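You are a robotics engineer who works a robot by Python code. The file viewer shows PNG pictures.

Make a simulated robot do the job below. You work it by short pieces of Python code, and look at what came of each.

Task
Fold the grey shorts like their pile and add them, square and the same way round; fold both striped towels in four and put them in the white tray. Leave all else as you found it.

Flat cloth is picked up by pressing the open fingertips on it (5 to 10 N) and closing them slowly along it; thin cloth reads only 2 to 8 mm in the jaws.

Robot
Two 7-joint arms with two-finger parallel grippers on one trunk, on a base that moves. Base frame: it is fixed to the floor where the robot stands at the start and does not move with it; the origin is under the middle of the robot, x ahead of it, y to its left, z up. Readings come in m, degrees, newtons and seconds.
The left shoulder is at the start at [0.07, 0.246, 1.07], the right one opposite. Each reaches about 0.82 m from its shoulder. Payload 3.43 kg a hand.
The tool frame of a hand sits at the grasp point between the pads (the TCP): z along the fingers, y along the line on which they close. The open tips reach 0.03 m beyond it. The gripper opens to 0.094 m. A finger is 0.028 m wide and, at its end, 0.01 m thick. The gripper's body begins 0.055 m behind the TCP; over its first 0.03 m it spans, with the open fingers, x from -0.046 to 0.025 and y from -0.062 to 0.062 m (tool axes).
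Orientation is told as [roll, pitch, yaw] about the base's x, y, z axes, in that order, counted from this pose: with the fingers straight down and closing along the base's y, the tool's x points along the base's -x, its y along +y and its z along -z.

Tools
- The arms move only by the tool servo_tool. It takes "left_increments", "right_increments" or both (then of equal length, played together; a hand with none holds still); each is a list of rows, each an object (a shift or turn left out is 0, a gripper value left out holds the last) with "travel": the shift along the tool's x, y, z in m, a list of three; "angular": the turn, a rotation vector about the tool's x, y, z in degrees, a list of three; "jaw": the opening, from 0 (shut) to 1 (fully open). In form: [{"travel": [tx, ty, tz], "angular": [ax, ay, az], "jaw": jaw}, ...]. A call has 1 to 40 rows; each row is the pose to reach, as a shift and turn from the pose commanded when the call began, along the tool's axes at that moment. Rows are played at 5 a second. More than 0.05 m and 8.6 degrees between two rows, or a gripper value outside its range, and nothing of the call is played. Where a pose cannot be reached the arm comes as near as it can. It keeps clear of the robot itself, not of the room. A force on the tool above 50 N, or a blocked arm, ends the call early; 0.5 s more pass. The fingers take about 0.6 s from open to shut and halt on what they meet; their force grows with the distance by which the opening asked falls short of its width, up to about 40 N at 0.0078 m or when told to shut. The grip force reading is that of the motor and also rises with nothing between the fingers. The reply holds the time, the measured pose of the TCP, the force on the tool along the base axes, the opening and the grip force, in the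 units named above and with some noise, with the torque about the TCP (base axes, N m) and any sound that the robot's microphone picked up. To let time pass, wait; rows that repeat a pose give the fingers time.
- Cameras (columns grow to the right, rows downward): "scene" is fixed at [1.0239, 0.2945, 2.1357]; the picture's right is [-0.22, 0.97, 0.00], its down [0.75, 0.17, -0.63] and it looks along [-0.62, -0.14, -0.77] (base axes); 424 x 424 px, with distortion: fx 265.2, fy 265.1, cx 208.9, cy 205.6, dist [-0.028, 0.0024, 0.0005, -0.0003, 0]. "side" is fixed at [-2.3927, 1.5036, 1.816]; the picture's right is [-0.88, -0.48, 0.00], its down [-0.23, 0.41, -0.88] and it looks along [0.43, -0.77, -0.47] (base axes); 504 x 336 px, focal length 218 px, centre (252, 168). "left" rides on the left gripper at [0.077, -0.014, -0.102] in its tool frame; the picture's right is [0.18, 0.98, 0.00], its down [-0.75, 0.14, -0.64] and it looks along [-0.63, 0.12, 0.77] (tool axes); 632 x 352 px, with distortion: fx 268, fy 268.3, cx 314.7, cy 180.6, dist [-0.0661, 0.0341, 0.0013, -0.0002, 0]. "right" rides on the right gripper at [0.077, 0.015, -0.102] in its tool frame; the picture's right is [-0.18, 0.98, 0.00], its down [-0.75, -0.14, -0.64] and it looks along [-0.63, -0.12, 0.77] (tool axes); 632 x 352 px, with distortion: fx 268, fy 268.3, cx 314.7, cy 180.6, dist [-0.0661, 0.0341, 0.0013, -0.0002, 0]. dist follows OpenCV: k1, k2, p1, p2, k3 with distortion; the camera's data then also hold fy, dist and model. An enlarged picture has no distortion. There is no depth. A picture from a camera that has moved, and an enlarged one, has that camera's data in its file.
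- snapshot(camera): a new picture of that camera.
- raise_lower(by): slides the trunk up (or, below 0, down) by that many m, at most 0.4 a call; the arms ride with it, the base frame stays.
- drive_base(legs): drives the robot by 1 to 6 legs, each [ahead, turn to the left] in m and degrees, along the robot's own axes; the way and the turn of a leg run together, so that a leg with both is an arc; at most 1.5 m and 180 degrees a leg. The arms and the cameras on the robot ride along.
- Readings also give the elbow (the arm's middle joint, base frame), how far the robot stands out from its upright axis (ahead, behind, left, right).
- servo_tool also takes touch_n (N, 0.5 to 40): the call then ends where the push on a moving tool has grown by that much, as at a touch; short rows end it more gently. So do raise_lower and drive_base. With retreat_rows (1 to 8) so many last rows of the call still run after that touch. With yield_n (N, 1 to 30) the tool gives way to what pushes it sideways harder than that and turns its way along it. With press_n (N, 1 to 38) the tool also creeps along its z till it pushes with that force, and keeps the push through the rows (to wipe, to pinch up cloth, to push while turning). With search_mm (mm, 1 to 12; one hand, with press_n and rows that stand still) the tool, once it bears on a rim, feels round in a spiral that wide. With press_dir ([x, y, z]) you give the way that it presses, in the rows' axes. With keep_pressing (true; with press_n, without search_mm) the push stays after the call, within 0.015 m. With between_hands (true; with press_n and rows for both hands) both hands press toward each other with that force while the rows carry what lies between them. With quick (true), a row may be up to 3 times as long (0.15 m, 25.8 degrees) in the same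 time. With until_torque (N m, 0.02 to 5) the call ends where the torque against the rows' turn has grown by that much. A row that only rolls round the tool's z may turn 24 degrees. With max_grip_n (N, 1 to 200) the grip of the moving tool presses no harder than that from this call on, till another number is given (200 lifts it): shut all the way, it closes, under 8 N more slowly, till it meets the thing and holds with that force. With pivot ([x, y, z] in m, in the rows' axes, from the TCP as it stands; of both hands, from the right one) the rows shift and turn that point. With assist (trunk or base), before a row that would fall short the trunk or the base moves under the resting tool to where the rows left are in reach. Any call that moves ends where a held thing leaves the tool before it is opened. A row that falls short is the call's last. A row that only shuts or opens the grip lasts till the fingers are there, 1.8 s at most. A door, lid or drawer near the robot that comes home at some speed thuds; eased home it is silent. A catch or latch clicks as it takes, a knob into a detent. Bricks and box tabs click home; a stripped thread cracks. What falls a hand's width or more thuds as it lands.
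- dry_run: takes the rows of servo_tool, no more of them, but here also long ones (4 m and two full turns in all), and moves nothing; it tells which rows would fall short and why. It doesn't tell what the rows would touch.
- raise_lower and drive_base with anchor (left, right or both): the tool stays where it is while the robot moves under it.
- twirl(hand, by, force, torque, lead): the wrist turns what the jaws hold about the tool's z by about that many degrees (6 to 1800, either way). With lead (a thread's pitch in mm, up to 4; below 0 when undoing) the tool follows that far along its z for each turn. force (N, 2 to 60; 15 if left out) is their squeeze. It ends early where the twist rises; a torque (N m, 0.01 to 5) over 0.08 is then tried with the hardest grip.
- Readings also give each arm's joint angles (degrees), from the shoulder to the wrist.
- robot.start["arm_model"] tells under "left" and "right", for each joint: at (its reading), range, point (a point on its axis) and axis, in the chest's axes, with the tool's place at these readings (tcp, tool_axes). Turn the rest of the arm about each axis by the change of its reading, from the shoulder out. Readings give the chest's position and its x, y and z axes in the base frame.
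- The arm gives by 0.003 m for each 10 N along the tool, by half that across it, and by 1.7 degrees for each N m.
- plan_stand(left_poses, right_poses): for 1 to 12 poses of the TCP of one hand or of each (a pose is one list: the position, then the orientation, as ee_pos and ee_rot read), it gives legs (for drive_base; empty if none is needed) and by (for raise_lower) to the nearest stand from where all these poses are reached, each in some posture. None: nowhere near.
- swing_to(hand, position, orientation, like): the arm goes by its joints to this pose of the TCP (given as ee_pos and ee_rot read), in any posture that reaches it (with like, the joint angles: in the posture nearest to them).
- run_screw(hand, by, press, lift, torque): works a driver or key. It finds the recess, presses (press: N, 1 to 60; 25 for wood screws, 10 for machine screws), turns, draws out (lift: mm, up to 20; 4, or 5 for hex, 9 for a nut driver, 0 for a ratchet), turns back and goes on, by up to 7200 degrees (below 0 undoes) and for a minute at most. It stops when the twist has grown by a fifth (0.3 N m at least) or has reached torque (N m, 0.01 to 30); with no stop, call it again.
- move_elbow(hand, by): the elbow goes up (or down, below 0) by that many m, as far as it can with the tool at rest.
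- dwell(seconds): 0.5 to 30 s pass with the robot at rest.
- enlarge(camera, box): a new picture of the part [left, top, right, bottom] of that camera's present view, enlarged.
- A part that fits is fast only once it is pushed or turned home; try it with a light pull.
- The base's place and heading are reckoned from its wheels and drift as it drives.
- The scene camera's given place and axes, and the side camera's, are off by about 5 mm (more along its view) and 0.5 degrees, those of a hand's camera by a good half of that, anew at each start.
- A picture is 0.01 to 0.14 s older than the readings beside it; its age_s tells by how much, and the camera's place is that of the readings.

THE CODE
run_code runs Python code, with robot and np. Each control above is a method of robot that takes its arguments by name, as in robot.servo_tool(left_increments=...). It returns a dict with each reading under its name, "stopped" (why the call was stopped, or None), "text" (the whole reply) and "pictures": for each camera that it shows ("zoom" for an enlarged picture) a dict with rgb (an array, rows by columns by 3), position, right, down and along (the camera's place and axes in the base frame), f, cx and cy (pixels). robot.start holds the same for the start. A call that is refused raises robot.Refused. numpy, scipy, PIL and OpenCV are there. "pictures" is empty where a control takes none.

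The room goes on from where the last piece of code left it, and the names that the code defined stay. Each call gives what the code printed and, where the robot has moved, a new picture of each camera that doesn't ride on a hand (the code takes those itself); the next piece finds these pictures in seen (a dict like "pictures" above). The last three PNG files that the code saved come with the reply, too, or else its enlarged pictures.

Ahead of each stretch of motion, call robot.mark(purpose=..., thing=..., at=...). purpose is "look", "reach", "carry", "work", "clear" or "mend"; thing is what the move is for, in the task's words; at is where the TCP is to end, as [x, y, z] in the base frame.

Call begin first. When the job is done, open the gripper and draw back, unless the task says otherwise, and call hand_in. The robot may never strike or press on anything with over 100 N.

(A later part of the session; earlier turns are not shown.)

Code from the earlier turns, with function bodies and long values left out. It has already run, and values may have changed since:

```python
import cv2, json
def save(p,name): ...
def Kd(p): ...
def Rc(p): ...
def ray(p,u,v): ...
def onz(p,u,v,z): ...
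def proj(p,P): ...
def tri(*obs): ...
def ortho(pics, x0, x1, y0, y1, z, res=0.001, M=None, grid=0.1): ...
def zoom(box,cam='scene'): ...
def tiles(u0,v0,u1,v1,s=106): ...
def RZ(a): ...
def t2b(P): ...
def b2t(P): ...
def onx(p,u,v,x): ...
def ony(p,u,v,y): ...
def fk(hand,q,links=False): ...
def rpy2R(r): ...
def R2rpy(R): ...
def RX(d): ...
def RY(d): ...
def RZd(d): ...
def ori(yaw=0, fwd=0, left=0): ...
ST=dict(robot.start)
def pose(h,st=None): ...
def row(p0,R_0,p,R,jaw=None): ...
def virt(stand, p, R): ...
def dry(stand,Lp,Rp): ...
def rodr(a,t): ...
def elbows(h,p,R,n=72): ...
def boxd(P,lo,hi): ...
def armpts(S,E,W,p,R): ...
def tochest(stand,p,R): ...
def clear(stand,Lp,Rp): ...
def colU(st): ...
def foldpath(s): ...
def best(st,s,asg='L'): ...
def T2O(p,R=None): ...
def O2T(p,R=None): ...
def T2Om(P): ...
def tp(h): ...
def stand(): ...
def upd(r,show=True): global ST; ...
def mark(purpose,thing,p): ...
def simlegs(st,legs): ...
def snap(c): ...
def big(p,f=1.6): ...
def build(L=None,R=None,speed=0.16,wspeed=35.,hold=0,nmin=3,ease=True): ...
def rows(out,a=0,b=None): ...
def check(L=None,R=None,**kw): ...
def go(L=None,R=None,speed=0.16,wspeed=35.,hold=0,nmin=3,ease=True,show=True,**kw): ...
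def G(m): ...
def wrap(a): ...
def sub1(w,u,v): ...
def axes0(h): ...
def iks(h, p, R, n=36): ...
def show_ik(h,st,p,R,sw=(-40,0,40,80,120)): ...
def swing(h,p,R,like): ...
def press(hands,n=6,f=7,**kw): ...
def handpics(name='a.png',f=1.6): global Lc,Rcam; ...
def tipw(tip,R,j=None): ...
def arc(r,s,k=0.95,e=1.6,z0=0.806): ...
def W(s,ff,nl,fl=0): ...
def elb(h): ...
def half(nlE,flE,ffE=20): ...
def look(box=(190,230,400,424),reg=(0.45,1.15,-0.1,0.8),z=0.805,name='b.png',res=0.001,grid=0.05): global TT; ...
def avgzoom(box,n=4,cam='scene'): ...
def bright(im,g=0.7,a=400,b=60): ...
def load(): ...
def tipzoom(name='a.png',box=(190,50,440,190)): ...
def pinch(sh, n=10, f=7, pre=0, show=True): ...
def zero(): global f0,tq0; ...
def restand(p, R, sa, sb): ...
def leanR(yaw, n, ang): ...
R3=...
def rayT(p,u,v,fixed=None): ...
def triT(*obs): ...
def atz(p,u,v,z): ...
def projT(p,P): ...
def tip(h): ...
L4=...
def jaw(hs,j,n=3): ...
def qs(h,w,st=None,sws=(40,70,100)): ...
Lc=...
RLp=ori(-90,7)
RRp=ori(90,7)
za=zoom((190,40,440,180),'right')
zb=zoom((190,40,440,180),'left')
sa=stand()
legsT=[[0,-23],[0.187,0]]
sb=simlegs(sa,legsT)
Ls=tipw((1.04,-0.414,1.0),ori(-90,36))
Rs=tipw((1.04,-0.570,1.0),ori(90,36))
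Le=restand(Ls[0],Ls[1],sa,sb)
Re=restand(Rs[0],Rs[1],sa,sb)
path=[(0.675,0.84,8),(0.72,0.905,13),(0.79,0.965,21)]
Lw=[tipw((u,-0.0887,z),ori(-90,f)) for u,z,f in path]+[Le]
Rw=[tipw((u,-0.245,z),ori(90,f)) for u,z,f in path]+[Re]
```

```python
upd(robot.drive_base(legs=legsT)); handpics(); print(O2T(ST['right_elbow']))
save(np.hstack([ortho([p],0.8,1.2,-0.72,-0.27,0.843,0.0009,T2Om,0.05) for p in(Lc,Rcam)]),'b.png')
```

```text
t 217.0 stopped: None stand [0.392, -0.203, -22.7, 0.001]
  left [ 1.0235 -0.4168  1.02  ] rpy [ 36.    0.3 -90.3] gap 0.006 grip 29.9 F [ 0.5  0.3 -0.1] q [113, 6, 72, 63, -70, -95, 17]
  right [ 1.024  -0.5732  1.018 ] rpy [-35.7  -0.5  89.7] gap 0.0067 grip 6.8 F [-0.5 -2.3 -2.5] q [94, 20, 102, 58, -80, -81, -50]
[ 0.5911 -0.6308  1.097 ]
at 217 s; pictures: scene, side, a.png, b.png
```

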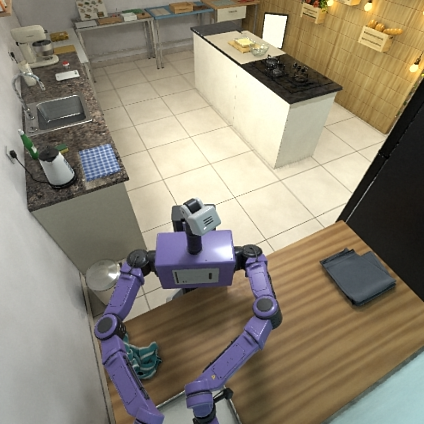

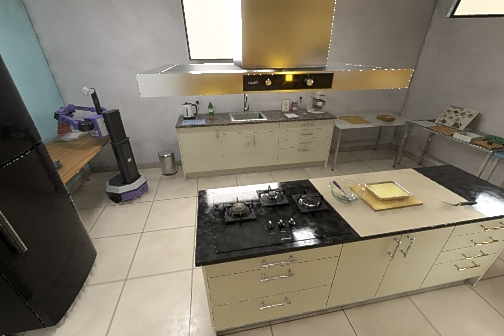

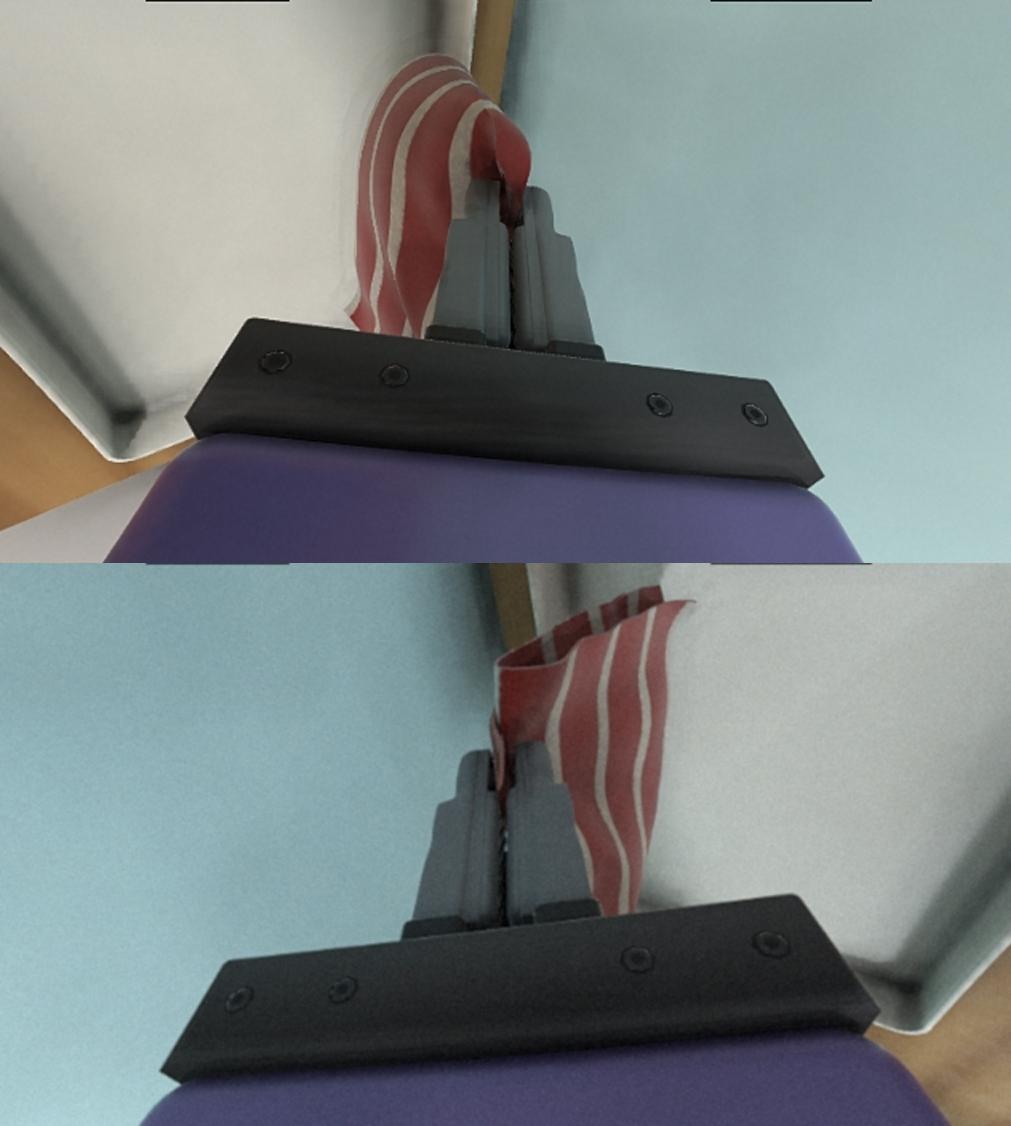

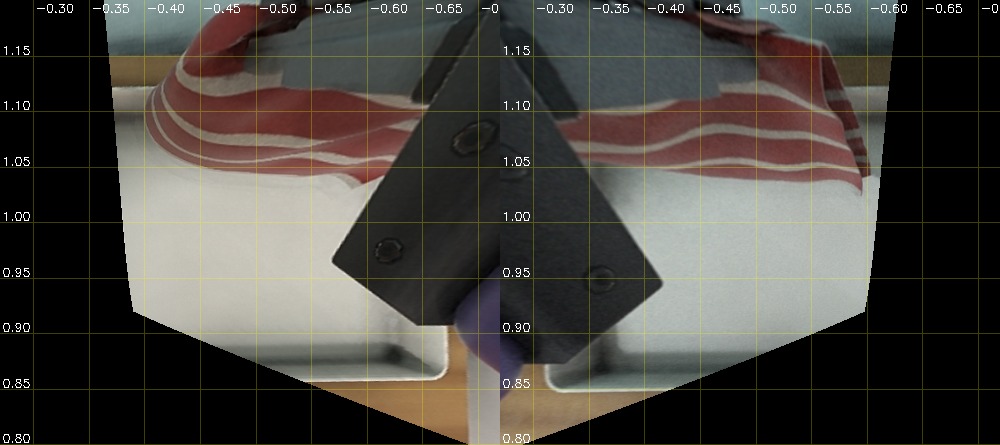

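```python
path=[(1.07,0.965,39),(1.082,0.935,41),(1.03,0.905,39),(0.988,0.872,36),(0.955,0.838,32),(0.938,0.822,29)]
Lw=[tipw((u,-0.413,z),ori(-90,f)) for u,z,f in path]; Rw=[tipw((u,-0.569,z),ori(90,f)) for u,z,f in path]
if check(Lw,Rw,speed=0.1):
    mark('carry','red striped towel',Lw[-1][0]); go(Lw,Rw,speed=0.1); handpics(); print(O2T(ST['right_elbow']))
    save(np.hstack([ortho([p],0.8,1.2,-0.72,-0.27,0.812,0.0009,T2Om,0.05) for p in(Lc,Rcam)]),'b.png')
```

```text
15 rows: every row is in reach
t 223.7 stopped: None stand [0.392, -0.203, -22.7, 0.001]
  left [ 0.9237 -0.4131  0.848 ] rpy [ 28.8  -0.1 -90. ] gap 0.006 grip 30.3 F [0.1 0.7 0.3] q [104, 8, 64, 84, -78, -85, 37]
  right [ 0.9239 -0.5697  0.8472] rpy [-29.2   0.1  89.9] gap 0.0067 grip 6.0 F [-0.4 -2.7 -2.3] q [82, 39, 91, 89, -91, -72, -38]
   left joints allow a turn about the tool's z of : [210.0, -150.0]
   right joints allow a turn about the tool's z of : [210.0, -130.0]
[ 0.5219 -0.697   1.039 ]
at 224 s; pictures: scene, side, a.png, b.png
```

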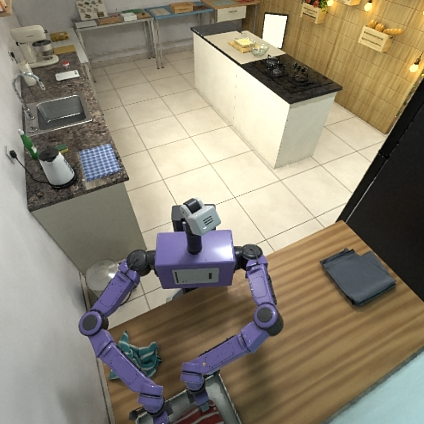

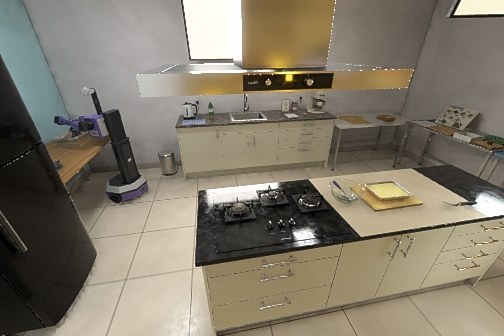

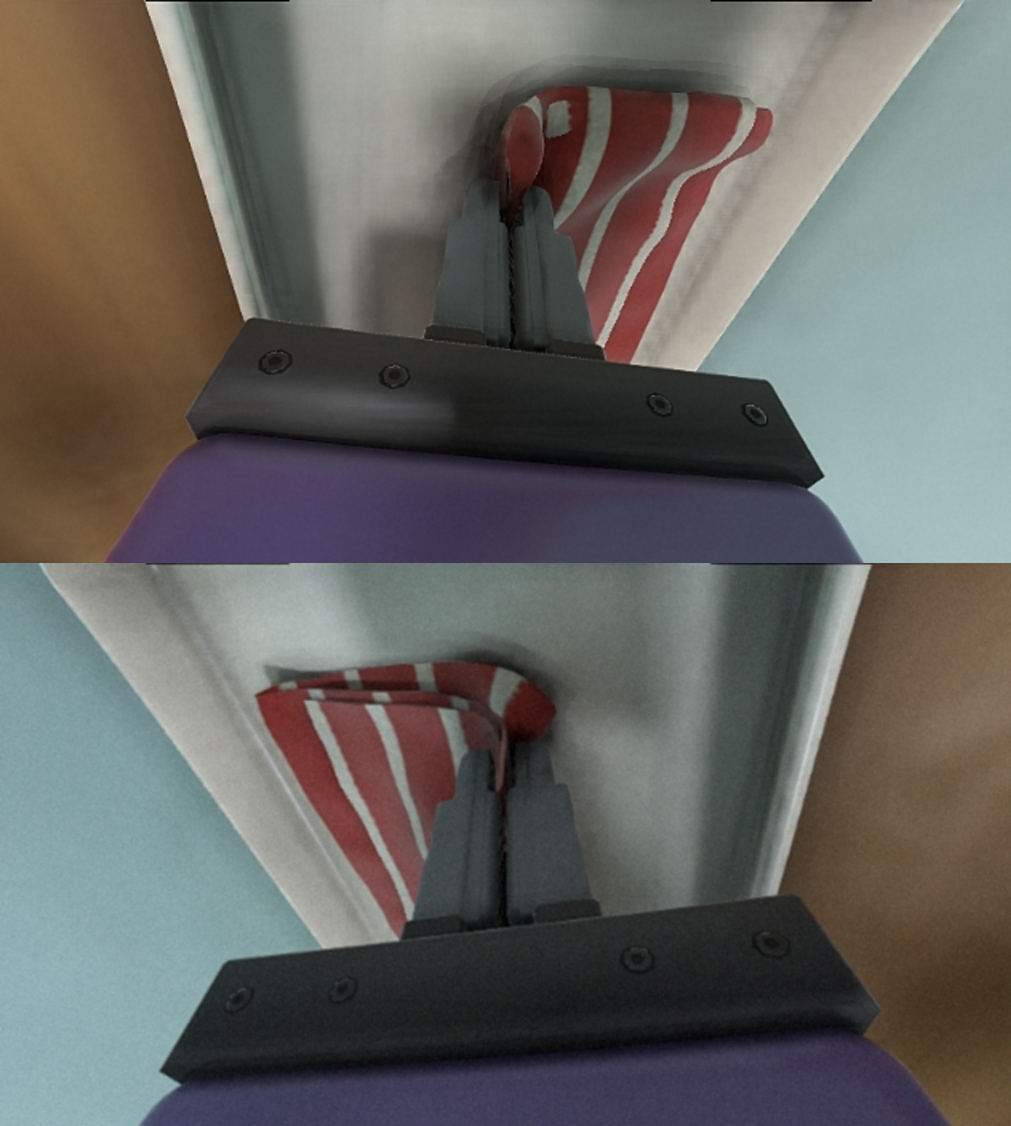

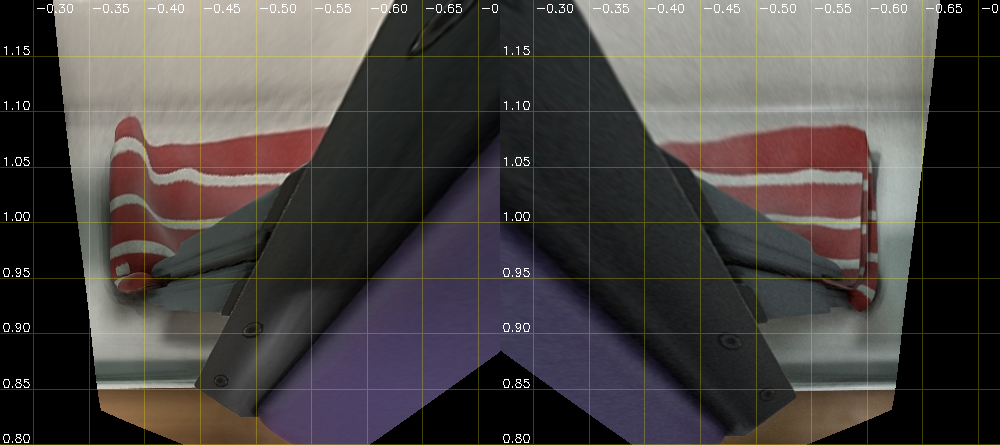

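```python
path=[(0.936,0.818,28,0),(0.936,0.821,26,G(0.032)),(0.922,0.84,24,G(0.036)),(0.925,0.90,22,G(0.036))]
Lw=[tipw((u,-0.413,z),ori(-90,f),j) for u,z,f,j in path]; Rw=[tipw((u,-0.569,z),ori(90,f),j) for u,z,f,j in path]
if check(Lw,Rw,speed=0.06):
    mark('clear','red striped towel',Lw[-1][0]); go(Lw,Rw,speed=0.06); handpics(); print(O2T(ST['right_elbow']))
    save(np.hstack([ortho([p],0.82,1.15,-0.68,-0.3,0.815,0.0007,T2Om,0.05) for p in(Lc,Rcam)]),'b.png')
```

```text
11 rows: every row is in reach
t 229.6 stopped: None stand [0.392, -0.203, -22.7, 0.0]
  left [ 0.9135 -0.413   0.9272] rpy [ 22.3   0.2 -90.1] gap 0.0358 grip 0.1 F [-1.1  0.5 -0.2] q [111, 10, 70, 83, -62, -93, 31]
  right [ 0.9139 -0.5686  0.9284] rpy [-22.   -0.1  90.4] gap 0.0363 grip 0.0 F [-0.3 -1.7 -2.2] q [91, 37, 94, 86, -73, -89, -36]
   left joints allow a turn about the tool's z of : [210.0, -170.0]
   right joints allow a turn about the tool's z of : [210.0, -140.0]
[ 0.5313 -0.6918  1.077 ]
at 230 s; pictures: scene, side, a.png, b.png
```

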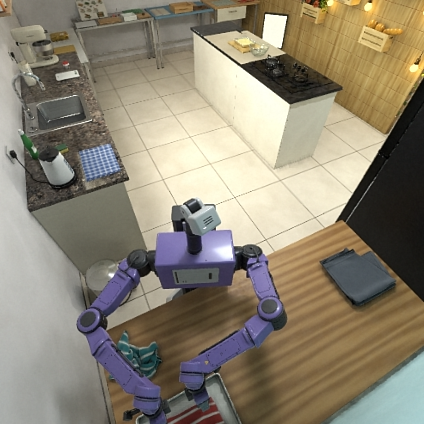

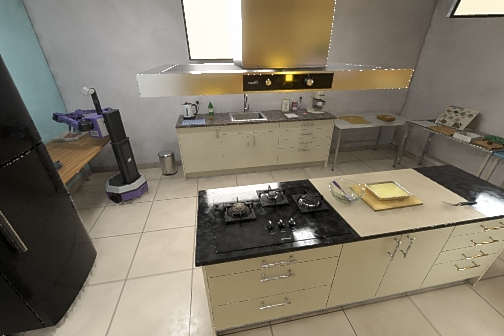

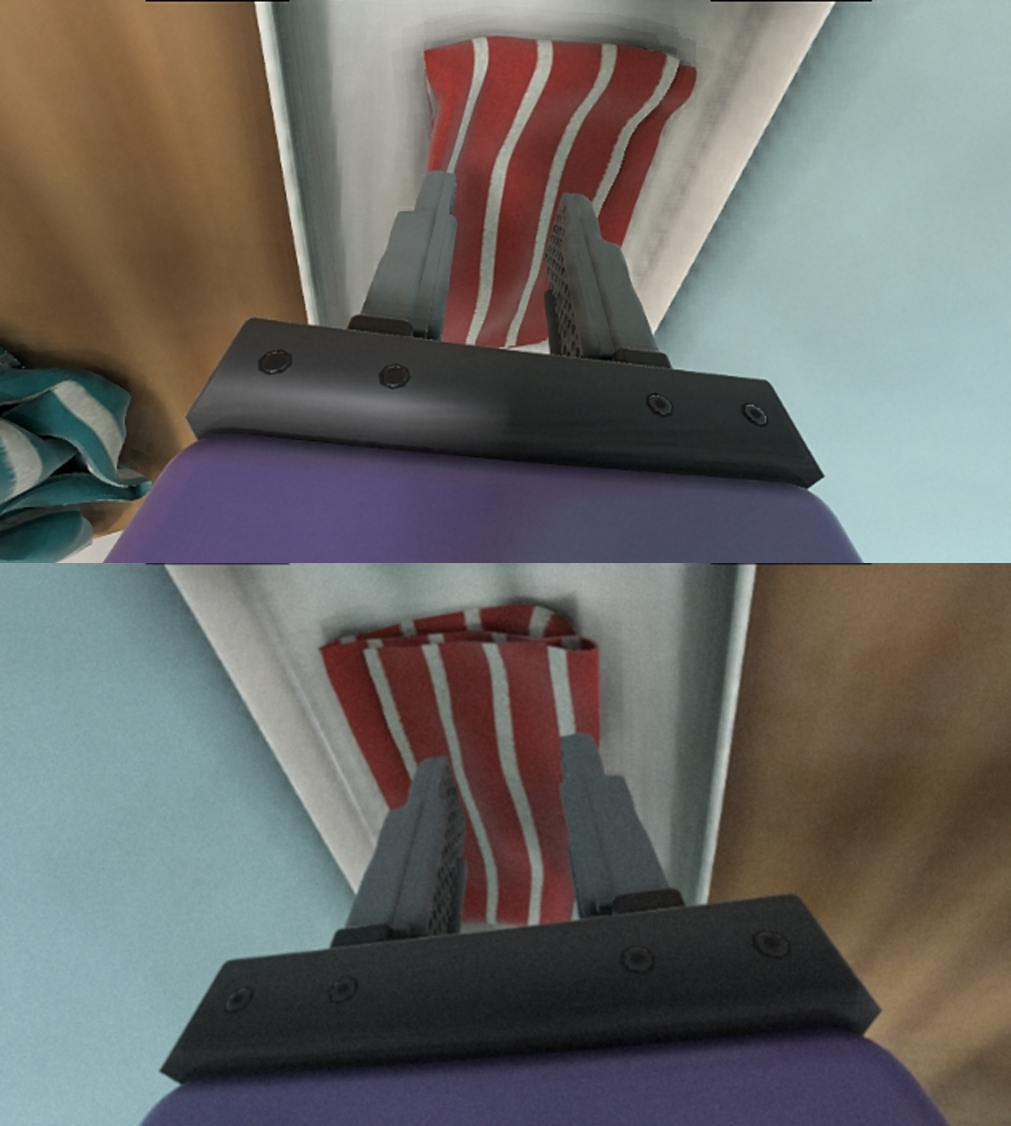

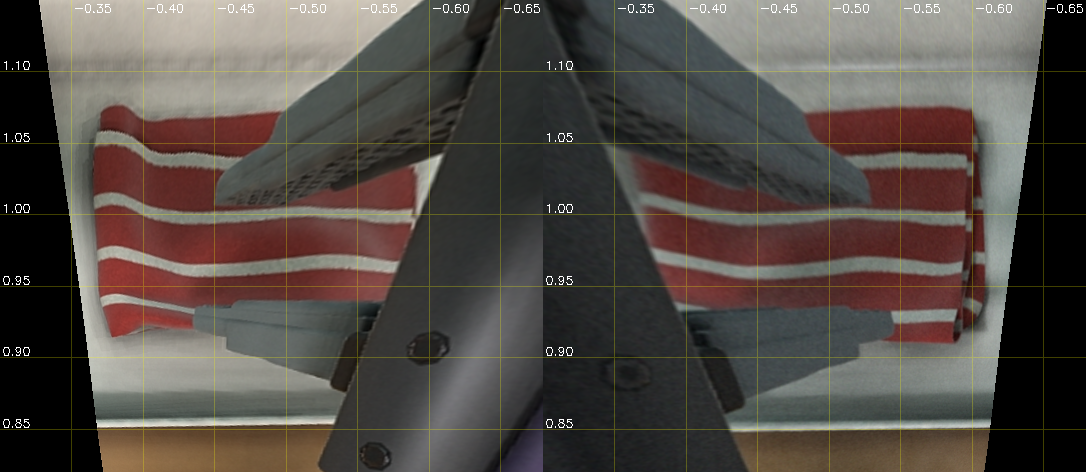

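```python
Lw=[tipw((0.99,-0.43,0.875),ori(-90,24),0.15),tipw((1.028,-0.44,0.822),ori(-90,25),0)]; Rw=[tipw((0.99,-0.572,0.875),ori(90,24),0.15),tipw((1.028,-0.574,0.822),ori(90,25),0)]
if check(Lw+[tipw((1.06,-0.44,0.815),ori(-90,28))],Rw+[tipw((1.06,-0.574,0.815),ori(90,28))]):
    mark('mend','red striped towel',[1.04,-0.5,0.845]); go(Lw,Rw,speed=0.1,show=False); zero()
    press(['left','right'],7,4); load(); handpics()
```

```text
8 rows: every row is in reach
t 233.8 stopped: None stand [0.392, -0.202, -22.7, 0.0]
  left [ 1.0181 -0.4402  0.843 ] rpy [ 25.1   0.1 -89.8] gap 0.0 grip 31.2 F [-0.2  0.7  0.6] q [95, -1, 67, 50, -72, -82, 11]
  right [ 1.0205 -0.5747  0.839 ] rpy [-24.8   0.1  90. ] gap 0.0 grip 28.2 F [-1.7 -2.5  3.6] q [82, 14, 94, 46, -81, -73, -58]
   left_mean force : [-0.5, 0.1, 0.36]
   right_mean force : [1.0, -2.41, -0.75]
   left joints allow a turn about the tool's z of : [180.0, -170.0]
   right joints allow a turn about the tool's z of : [230.0, -110.0]
left dF [-0.2328  0.1892  0.3   ] dT [-0.0359  0.0034 -0.04  ] tip [ 1.0308 -0.4401  0.8158]
right dF [-1.3922 -0.286   5.7   ] dT [-0.0339  0.0534  0.01  ] tip [ 1.033  -0.5748  0.8118]
at 234 s; pictures: scene, side, a.png
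```

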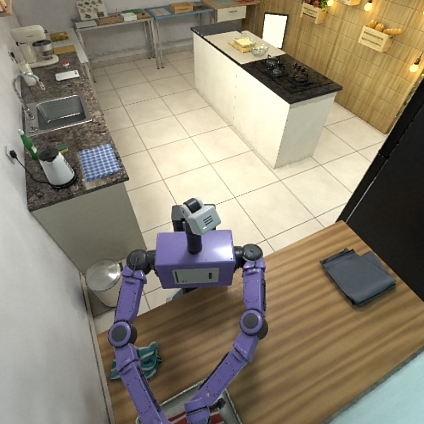

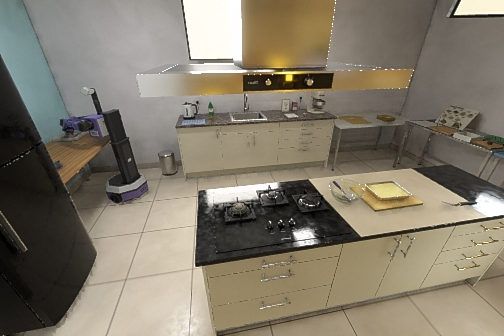

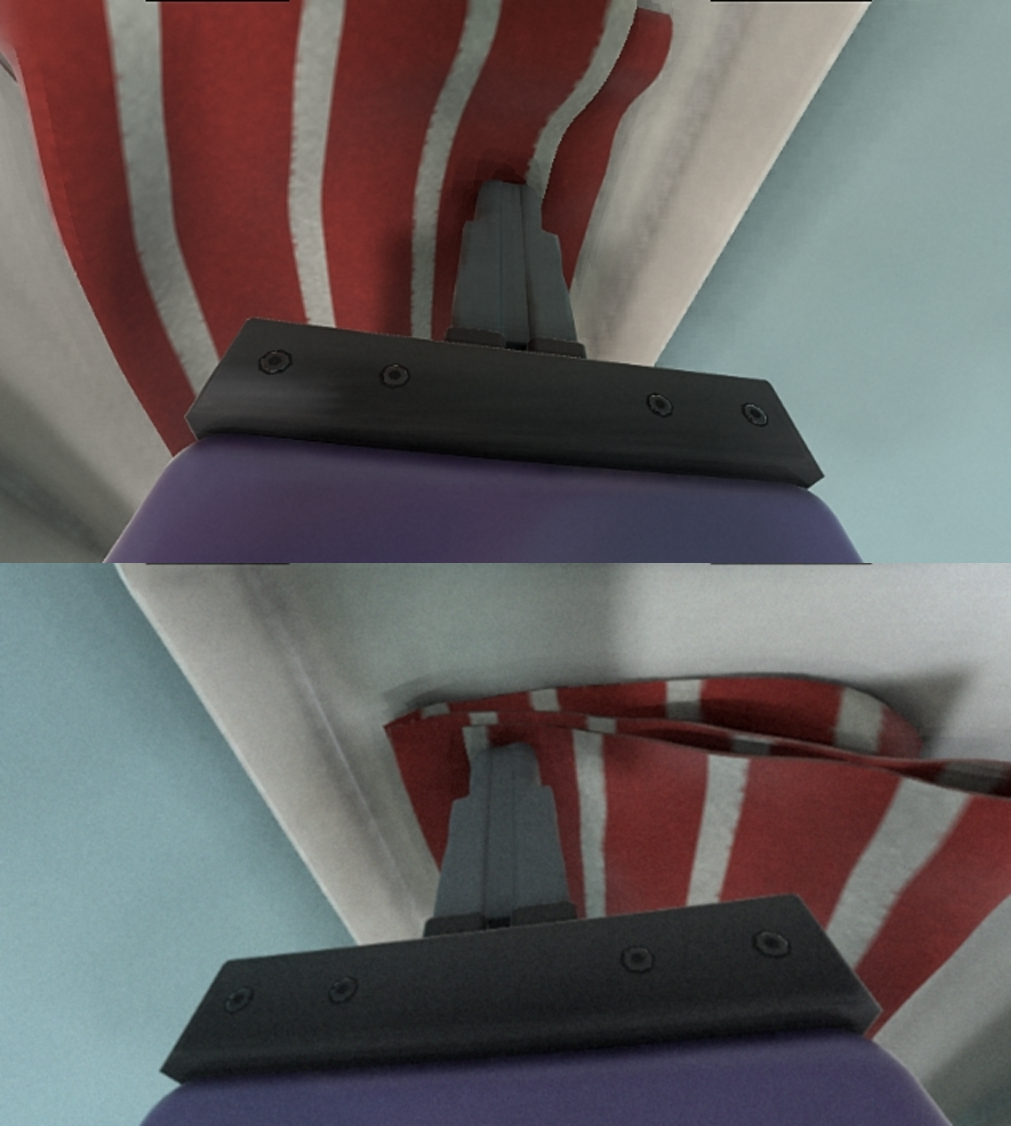

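```python
kw={}
for h,d,dz in(('left',0.021,-0.003),('right',0.027,0)):
    Rm=tp(h)[1]; kw[h+'_increments']=[{'travel':[float(x) for x in Rm.T@np.array([d*max(0,i-1)/6,0,dz])]} for i in range(8)]
upd(robot.servo_tool(**kw,press_n=4)); load()
a,b=tip('left'),tip('right')
mark('clear','red striped towel',[0.93,-0.5,0.95])
go([tipw(a+[0,0,0.02],ori(-90,25)),tipw((0.97,-0.41,0.92),ori(-90,18),G(0.04))],[tipw(b+[0,0,0.02],ori(90,25)),tipw((0.97,-0.57,0.92),ori(90,18),G(0.04))],speed=0.12); handpics()
save(np.hstack([ortho([p],0.82,1.15,-0.68,-0.3,0.815,0.0007,T2Om,0.05) for p in(Lc,Rcam)]),'b.png')
```

```text
t 236.0 stopped: None stand [0.392, -0.203, -22.7, 0.0]
  left [ 1.0382 -0.4402  0.8407] rpy [ 25.    0.1 -89.9] gap 0.0 grip 31.0 F [-1.1  0.4  0.7] q [93, -4, 67, 41, -72, -81, 5]
  right [ 1.0467 -0.5749  0.8393] rpy [-24.7   0.   90. ] gap 0.0 grip 28.7 F [-1.8 -2.2  1. ] q [83, 1, 96, 23, -78, -72, -70]
   left joints allow a turn about the tool's z of : [170.0, -170.0]
   right joints allow a turn about the tool's z of : [240.0, -100.0]
left dF [-1.1254 -0.1163  0.4   ] dT [ 0.0068 -0.1344 -0.01  ] tip [ 1.0509 -0.4401  0.8135]
right dF [-1.4989  0.0584  3.1   ] dT [ 0.0044 -0.0422  0.01  ] tip [ 1.0592 -0.5749  0.812 ]
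t 238.4 stopped: None stand [0.392, -0.203, -22.7, 0.0]
  left [ 0.962  -0.41    0.9486] rpy [ 17.9  -0.3 -90. ] gap 0.04 grip 0.0 F [ 0.1  0.3 -0.7] q [109, 10, 72, 70, -56, -96, 20]
  right [ 0.9605 -0.5692  0.9472] rpy [-18.2  -0.   89.6] gap 0.04 grip 0.1 F [-1.  -1.7 -2.7] q [93, 24, 95, 66, -68, -96, -42]
   left joints allow a turn about the tool's z of : [200.0, -180.0]
   right joints allow a turn about the tool's z of : [270.0, -130.0]
at 238 s; pictures: scene, side, a.png, b.png
```

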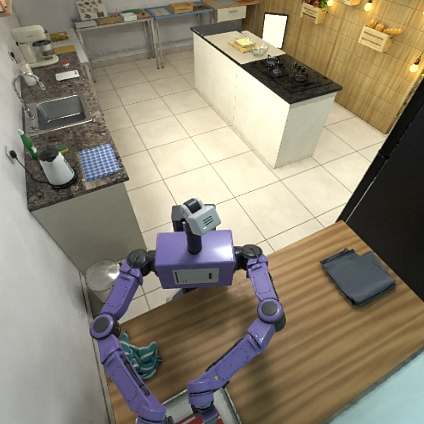

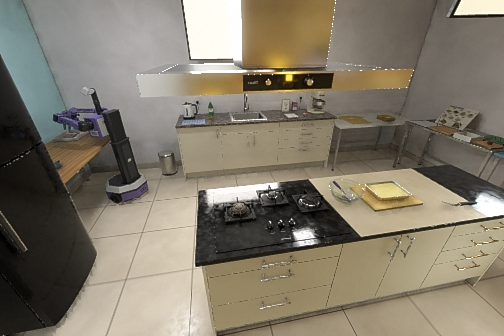

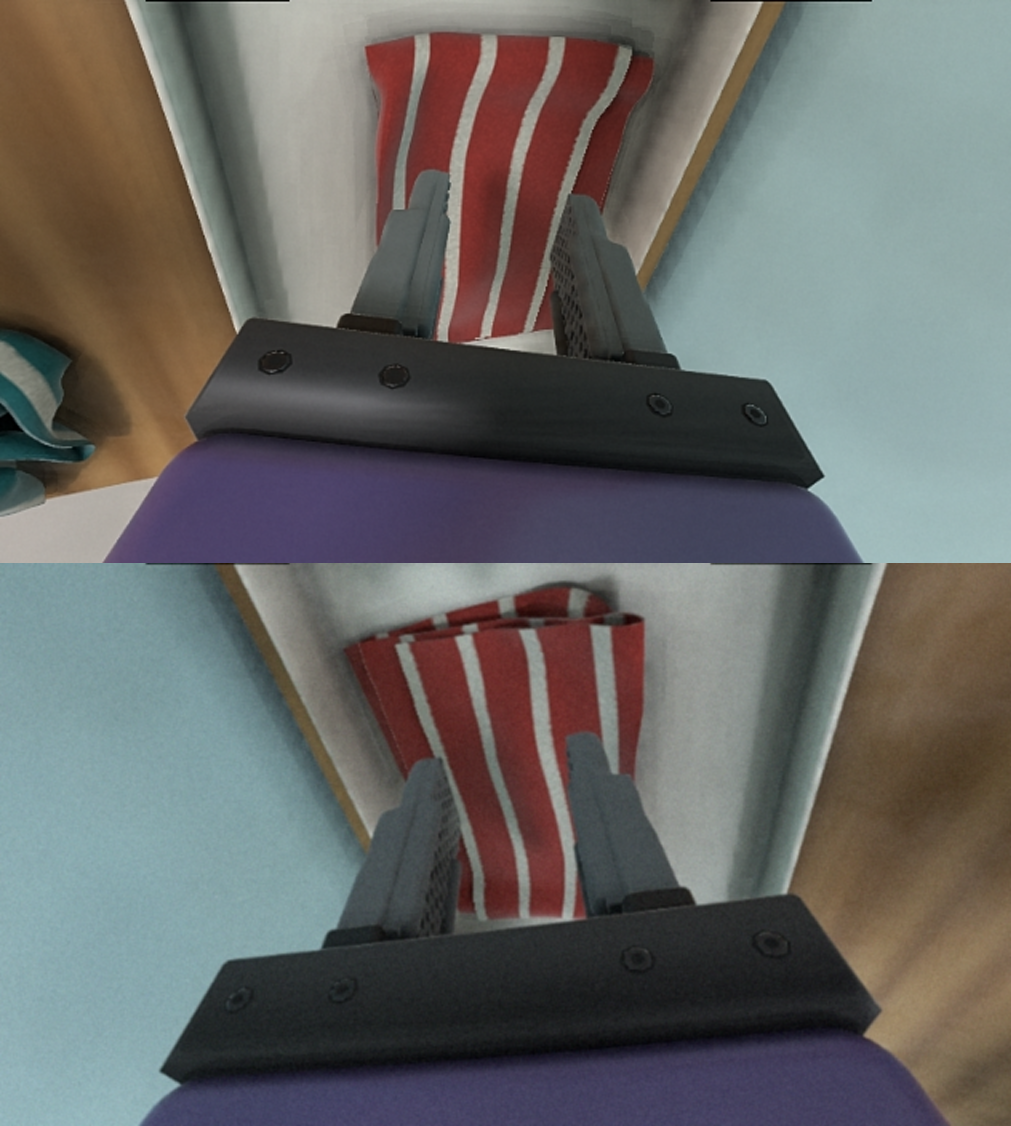

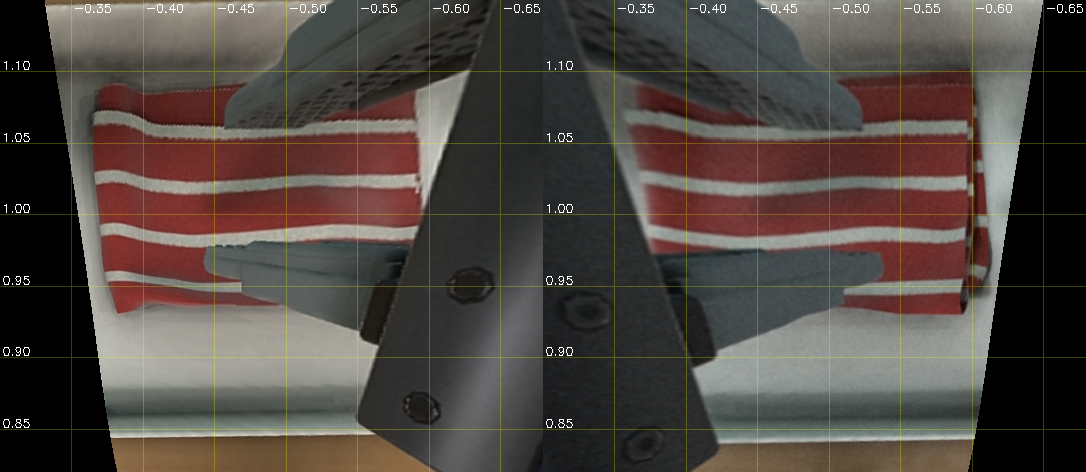

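```python
legsB=[[-0.195,0],[0,23]]; print(simlegs(stand(),legsB))
mark('reach','teal striped towel',[0.61,-0.59,0.86])
upd(robot.drive_base(legs=legsB)); handpics()
zt=avgzoom([100,322,171,393],6); save(bright(big(zt,2.4),0.75,330,20),'b.png')
print(O2T(ST['right_elbow']))
```

```text
(np.float64(0.21210507255603128), np.float64(-0.12774832174675915), np.float64(0.29999999999993593))
t 241.3 stopped: None stand [0.211, -0.132, 0.8, 0.0]
  left [ 0.8182 -0.0965  0.9483] rpy [ 17.9  -0.2 -67. ] gap 0.04 grip 0.0 F [-0.6  0.4  0.2] q [109, 10, 72, 70, -56, -96, 20]
  right [ 0.8802 -0.2439  0.947 ] rpy [-18.2   0.  112.7] gap 0.04 grip 0.0 F [-0.  -1.6 -2.6] q [93, 24, 95, 65, -67, -96, -42]
[ 0.5584 -0.465   1.087 ]
at 241 s; pictures: scene, side, a.png, b.png
```

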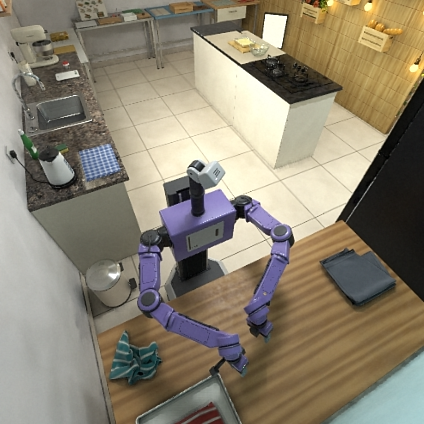

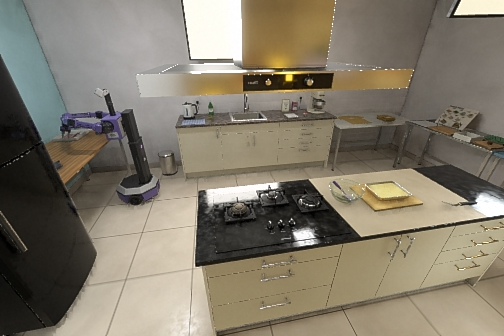

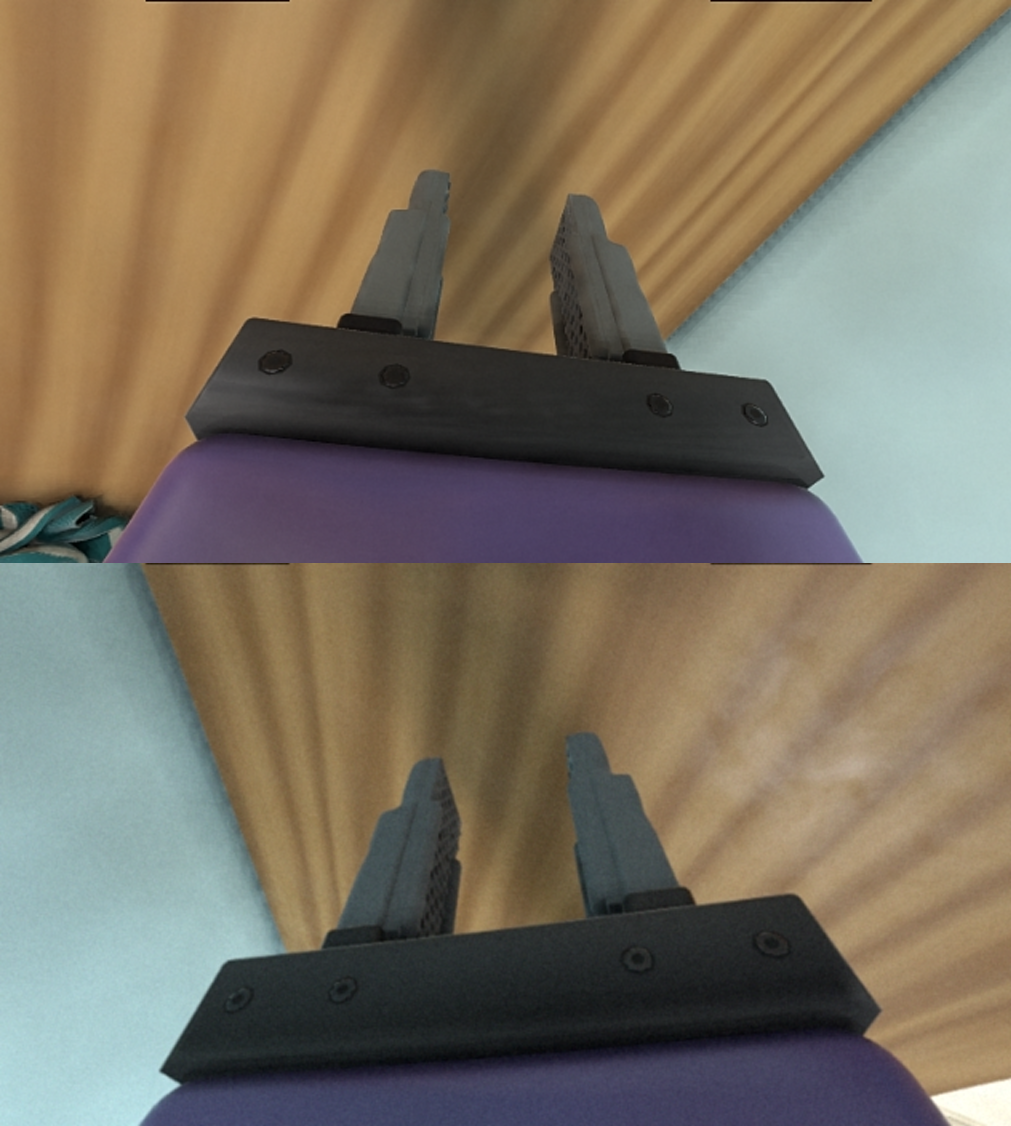

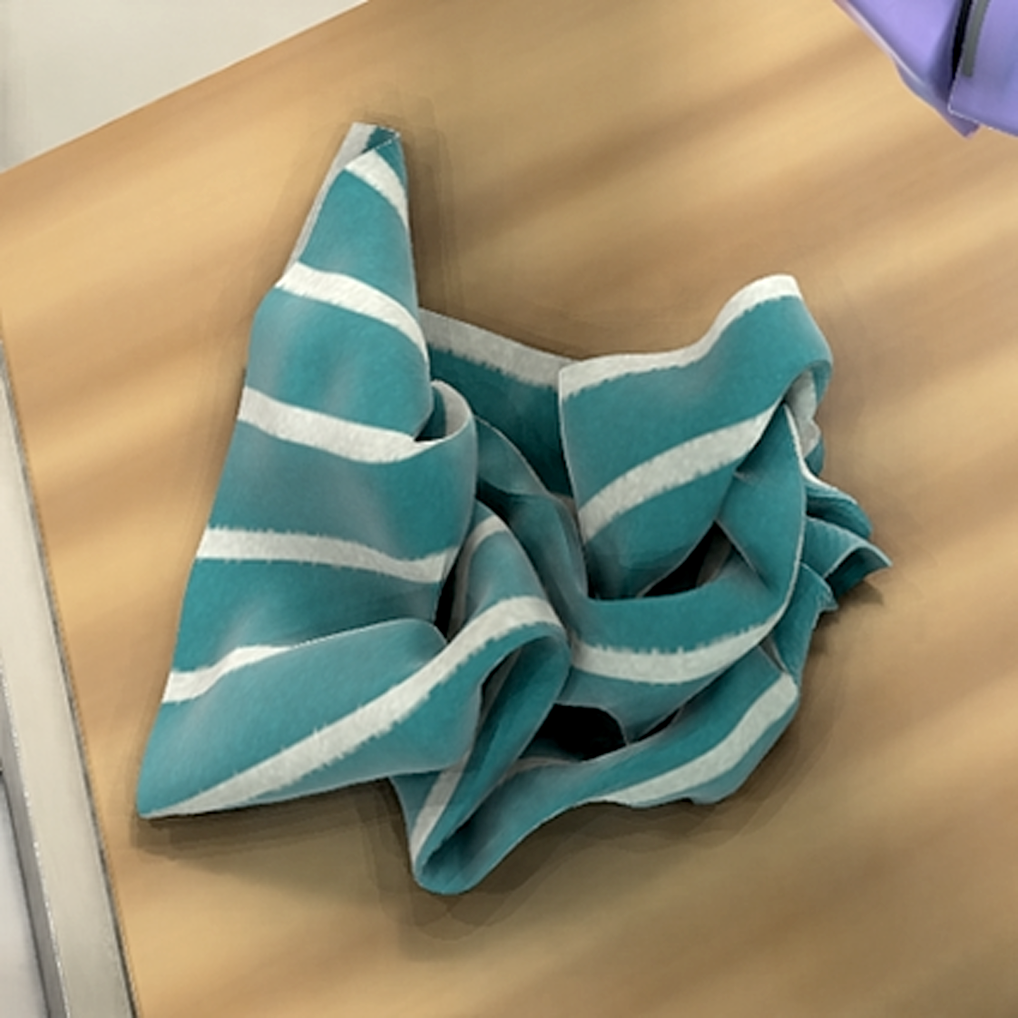

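```python
save(cv2.resize(R3['rgb'][20:270,0:300],None,fx=3.6,fy=3.6,interpolation=cv2.INTER_CUBIC),'a.png')
save(cv2.resize(L4['rgb'][10:100,225:355],None,fx=8,fy=8,interpolation=cv2.INTER_CUBIC),'b.png')
print('c',triT((R3,140/1.6,208/1.6),(zt,562/2.4,367/2.4)))
print('stripe2',triT((R3,243/1.6,262/1.6),(zt,580/2.4,520/2.4)))
print('bend',triT((R3,208/1.6,150/1.6),(zt,700/2.4,340/2.4)))
print('a',atz(zt,352/2.4,123/2.4,0.802))
```

```text
c (array([ 0.6234, -0.5839,  0.8418]), array([0.0035, 0.0035]))
stripe2 (array([ 0.6648, -0.5913,  0.8337]), array([0.0036, 0.0036]))
bend (array([ 0.6346, -0.5421,  0.8422]), array([0.0029, 0.0029]))
a [ 0.5055 -0.6317  0.802 ]
at 241 s; pictures: a.png, b.png
```

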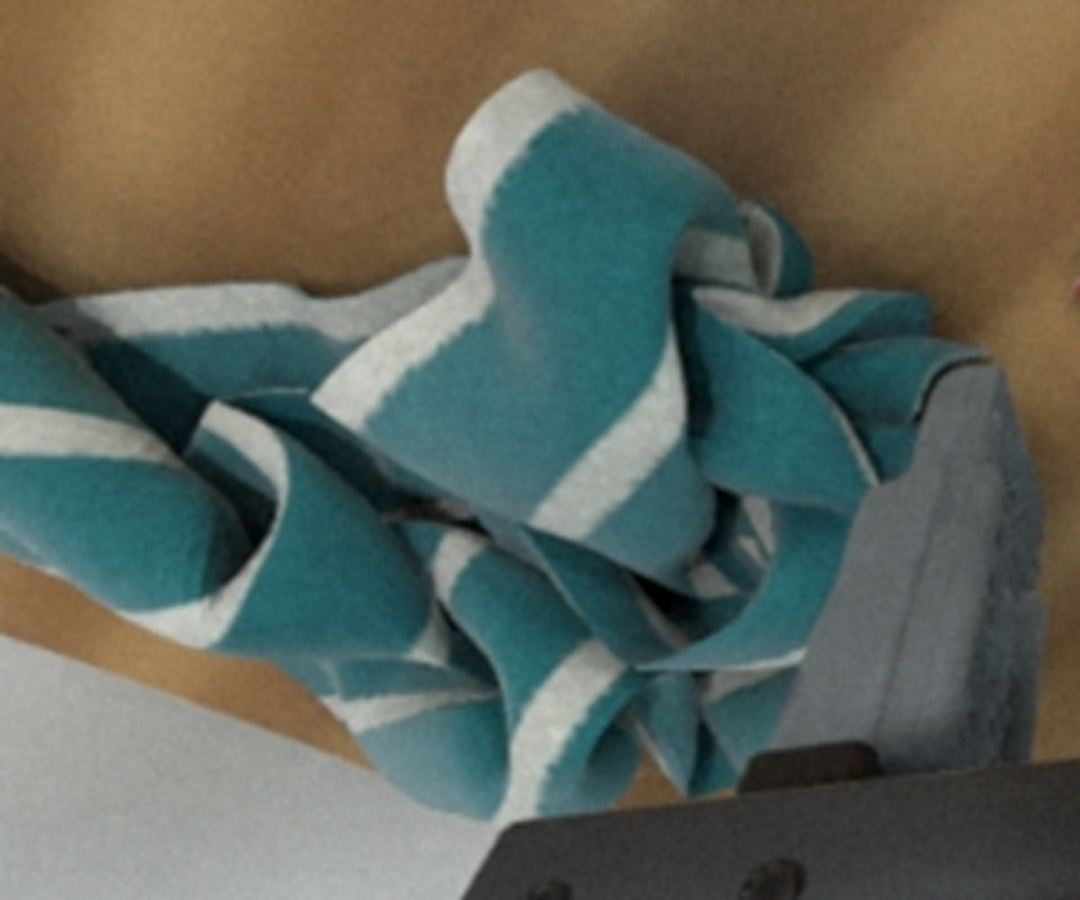

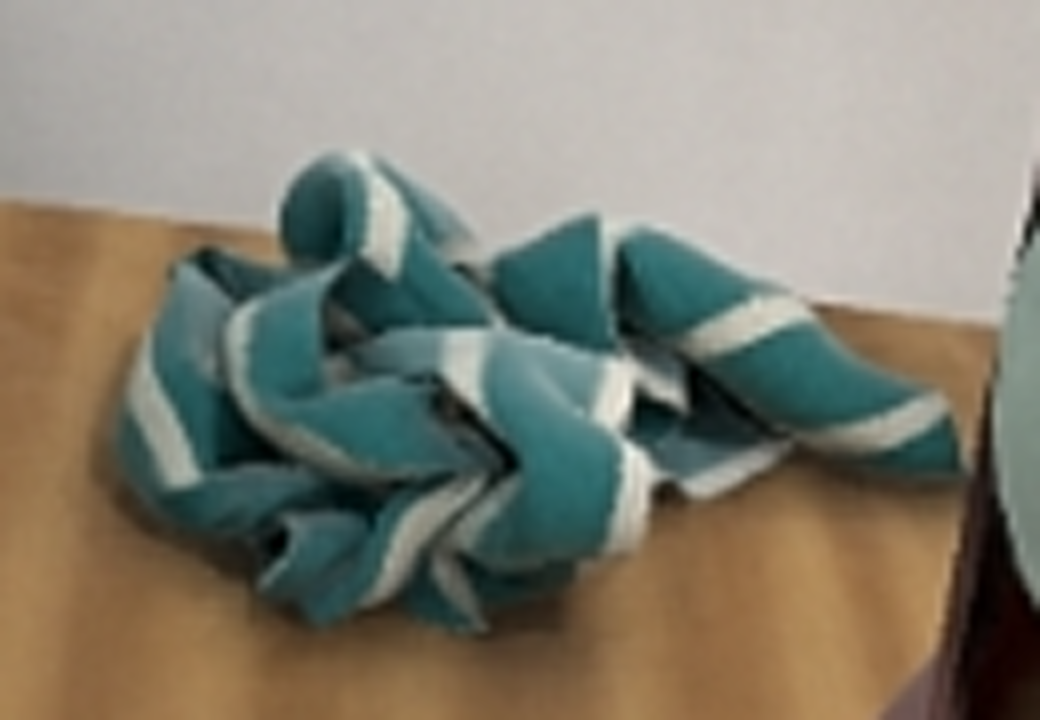

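```python
RC=ori(90,48,0)
Rw=[tipw((0.72,-0.42,0.93),ori(100,30,0),G(0.036)),tipw((0.59,-0.568,0.865),RC,G(0.036))]
Lw=[tipw((0.76,-0.02,0.96),ori(-40,10,-10),G(0.05)),tipw((0.70,0.06,1.0),ori(-5,0,-25),G(0.05))]
print(qs('right',Rw[-1]))
if check(Lw,Rw+[tipw((0.66,-0.57,0.84),RC)][:0]):
    mark('reach','teal striped towel',[0.635,-0.57,0.86]); go(Lw,Rw,speed=0.17); print(O2T(ST['right_elbow']))
    R6=snap('right'); save(big(R6),'a.png'); zt=zoom([100,315,171,386]); save(bright(big(zt,2.4),0.75,330,20),'b.png')
```

```text
[None, None, None]
17 rows: right hand would fall short: row 14, 15, 16, 17 (row 14: joint 4 at its end (1 is at the shoulder); short by 0.02 m and 2.0 degrees; the last pose is in reach with the trunk moved by 0.05 m; with assist the robot looks for a place from which the rows are in reach)
at 241 s; pictures: scene, side
```

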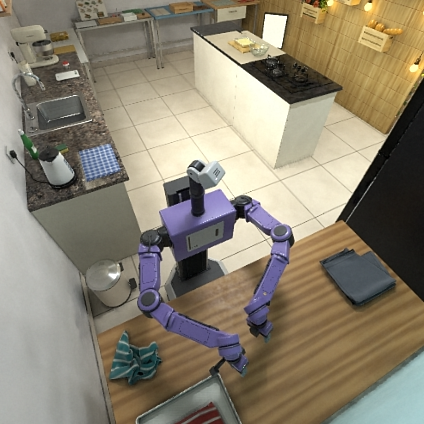

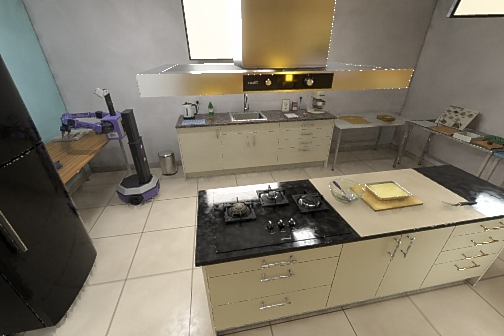

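```python
st=stand(); print(qs('right',Rw[-1],(st[0],st[1],st[2],0.08)))
mark('reach','teal striped towel',[0.635,-0.57,0.86])
upd(robot.raise_lower(by=0.08),False)
Rw=[tipw((0.72,-0.43,0.96),ori(100,30,0),G(0.036)),tipw((0.595,-0.568,0.865),RC,G(0.036))]
Lw=[tipw((0.76,-0.02,1.01),ori(-40,10,-10),G(0.05)),tipw((0.70,0.06,1.03),ori(-5,0,-25),G(0.05))]
if check(Lw,Rw):
    go(Lw,Rw,speed=0.17); print(O2T(ST['right_elbow']))
    R6=snap('right'); save(big(R6),'a.png'); zt=zoom([100,315,171,386]); save(bright(big(zt,2.4),0.75,330,20),'b.png')
```

```text
[[19, 126, 109, 140, 150, -26, 53], [71, 125, 72, 140, -151, -22, -27], [109, 141, 49, 140, -119, -42, -68]]
17 rows: every row is in reach
t 246.7 stopped: None stand [0.211, -0.132, 0.7, 0.081]
  left [0.6991 0.0727 1.0581] rpy [-25.   -2.   -4.7] gap 0.05 grip 0.2 F [ 0.1 -0.3 -1.1] q [118, 59, 69, 104, -30, -88, 59]
  right [ 0.5721 -0.5683  0.8861] rpy [-48.1   0.   90.1] gap 0.036 grip 0.1 F [ 0.2 -2.1 -0.6] q [82, 126, 65, 139, -138, -26, -41]
   left joints allow a turn about the tool's z of : [260.0, -180.0]
   right joints allow a turn about the tool's z of : [240.0, -160.0]
[ 0.1337 -0.6276  1.159 ]
at 247 s; pictures: scene, side, a.png, b.png
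```

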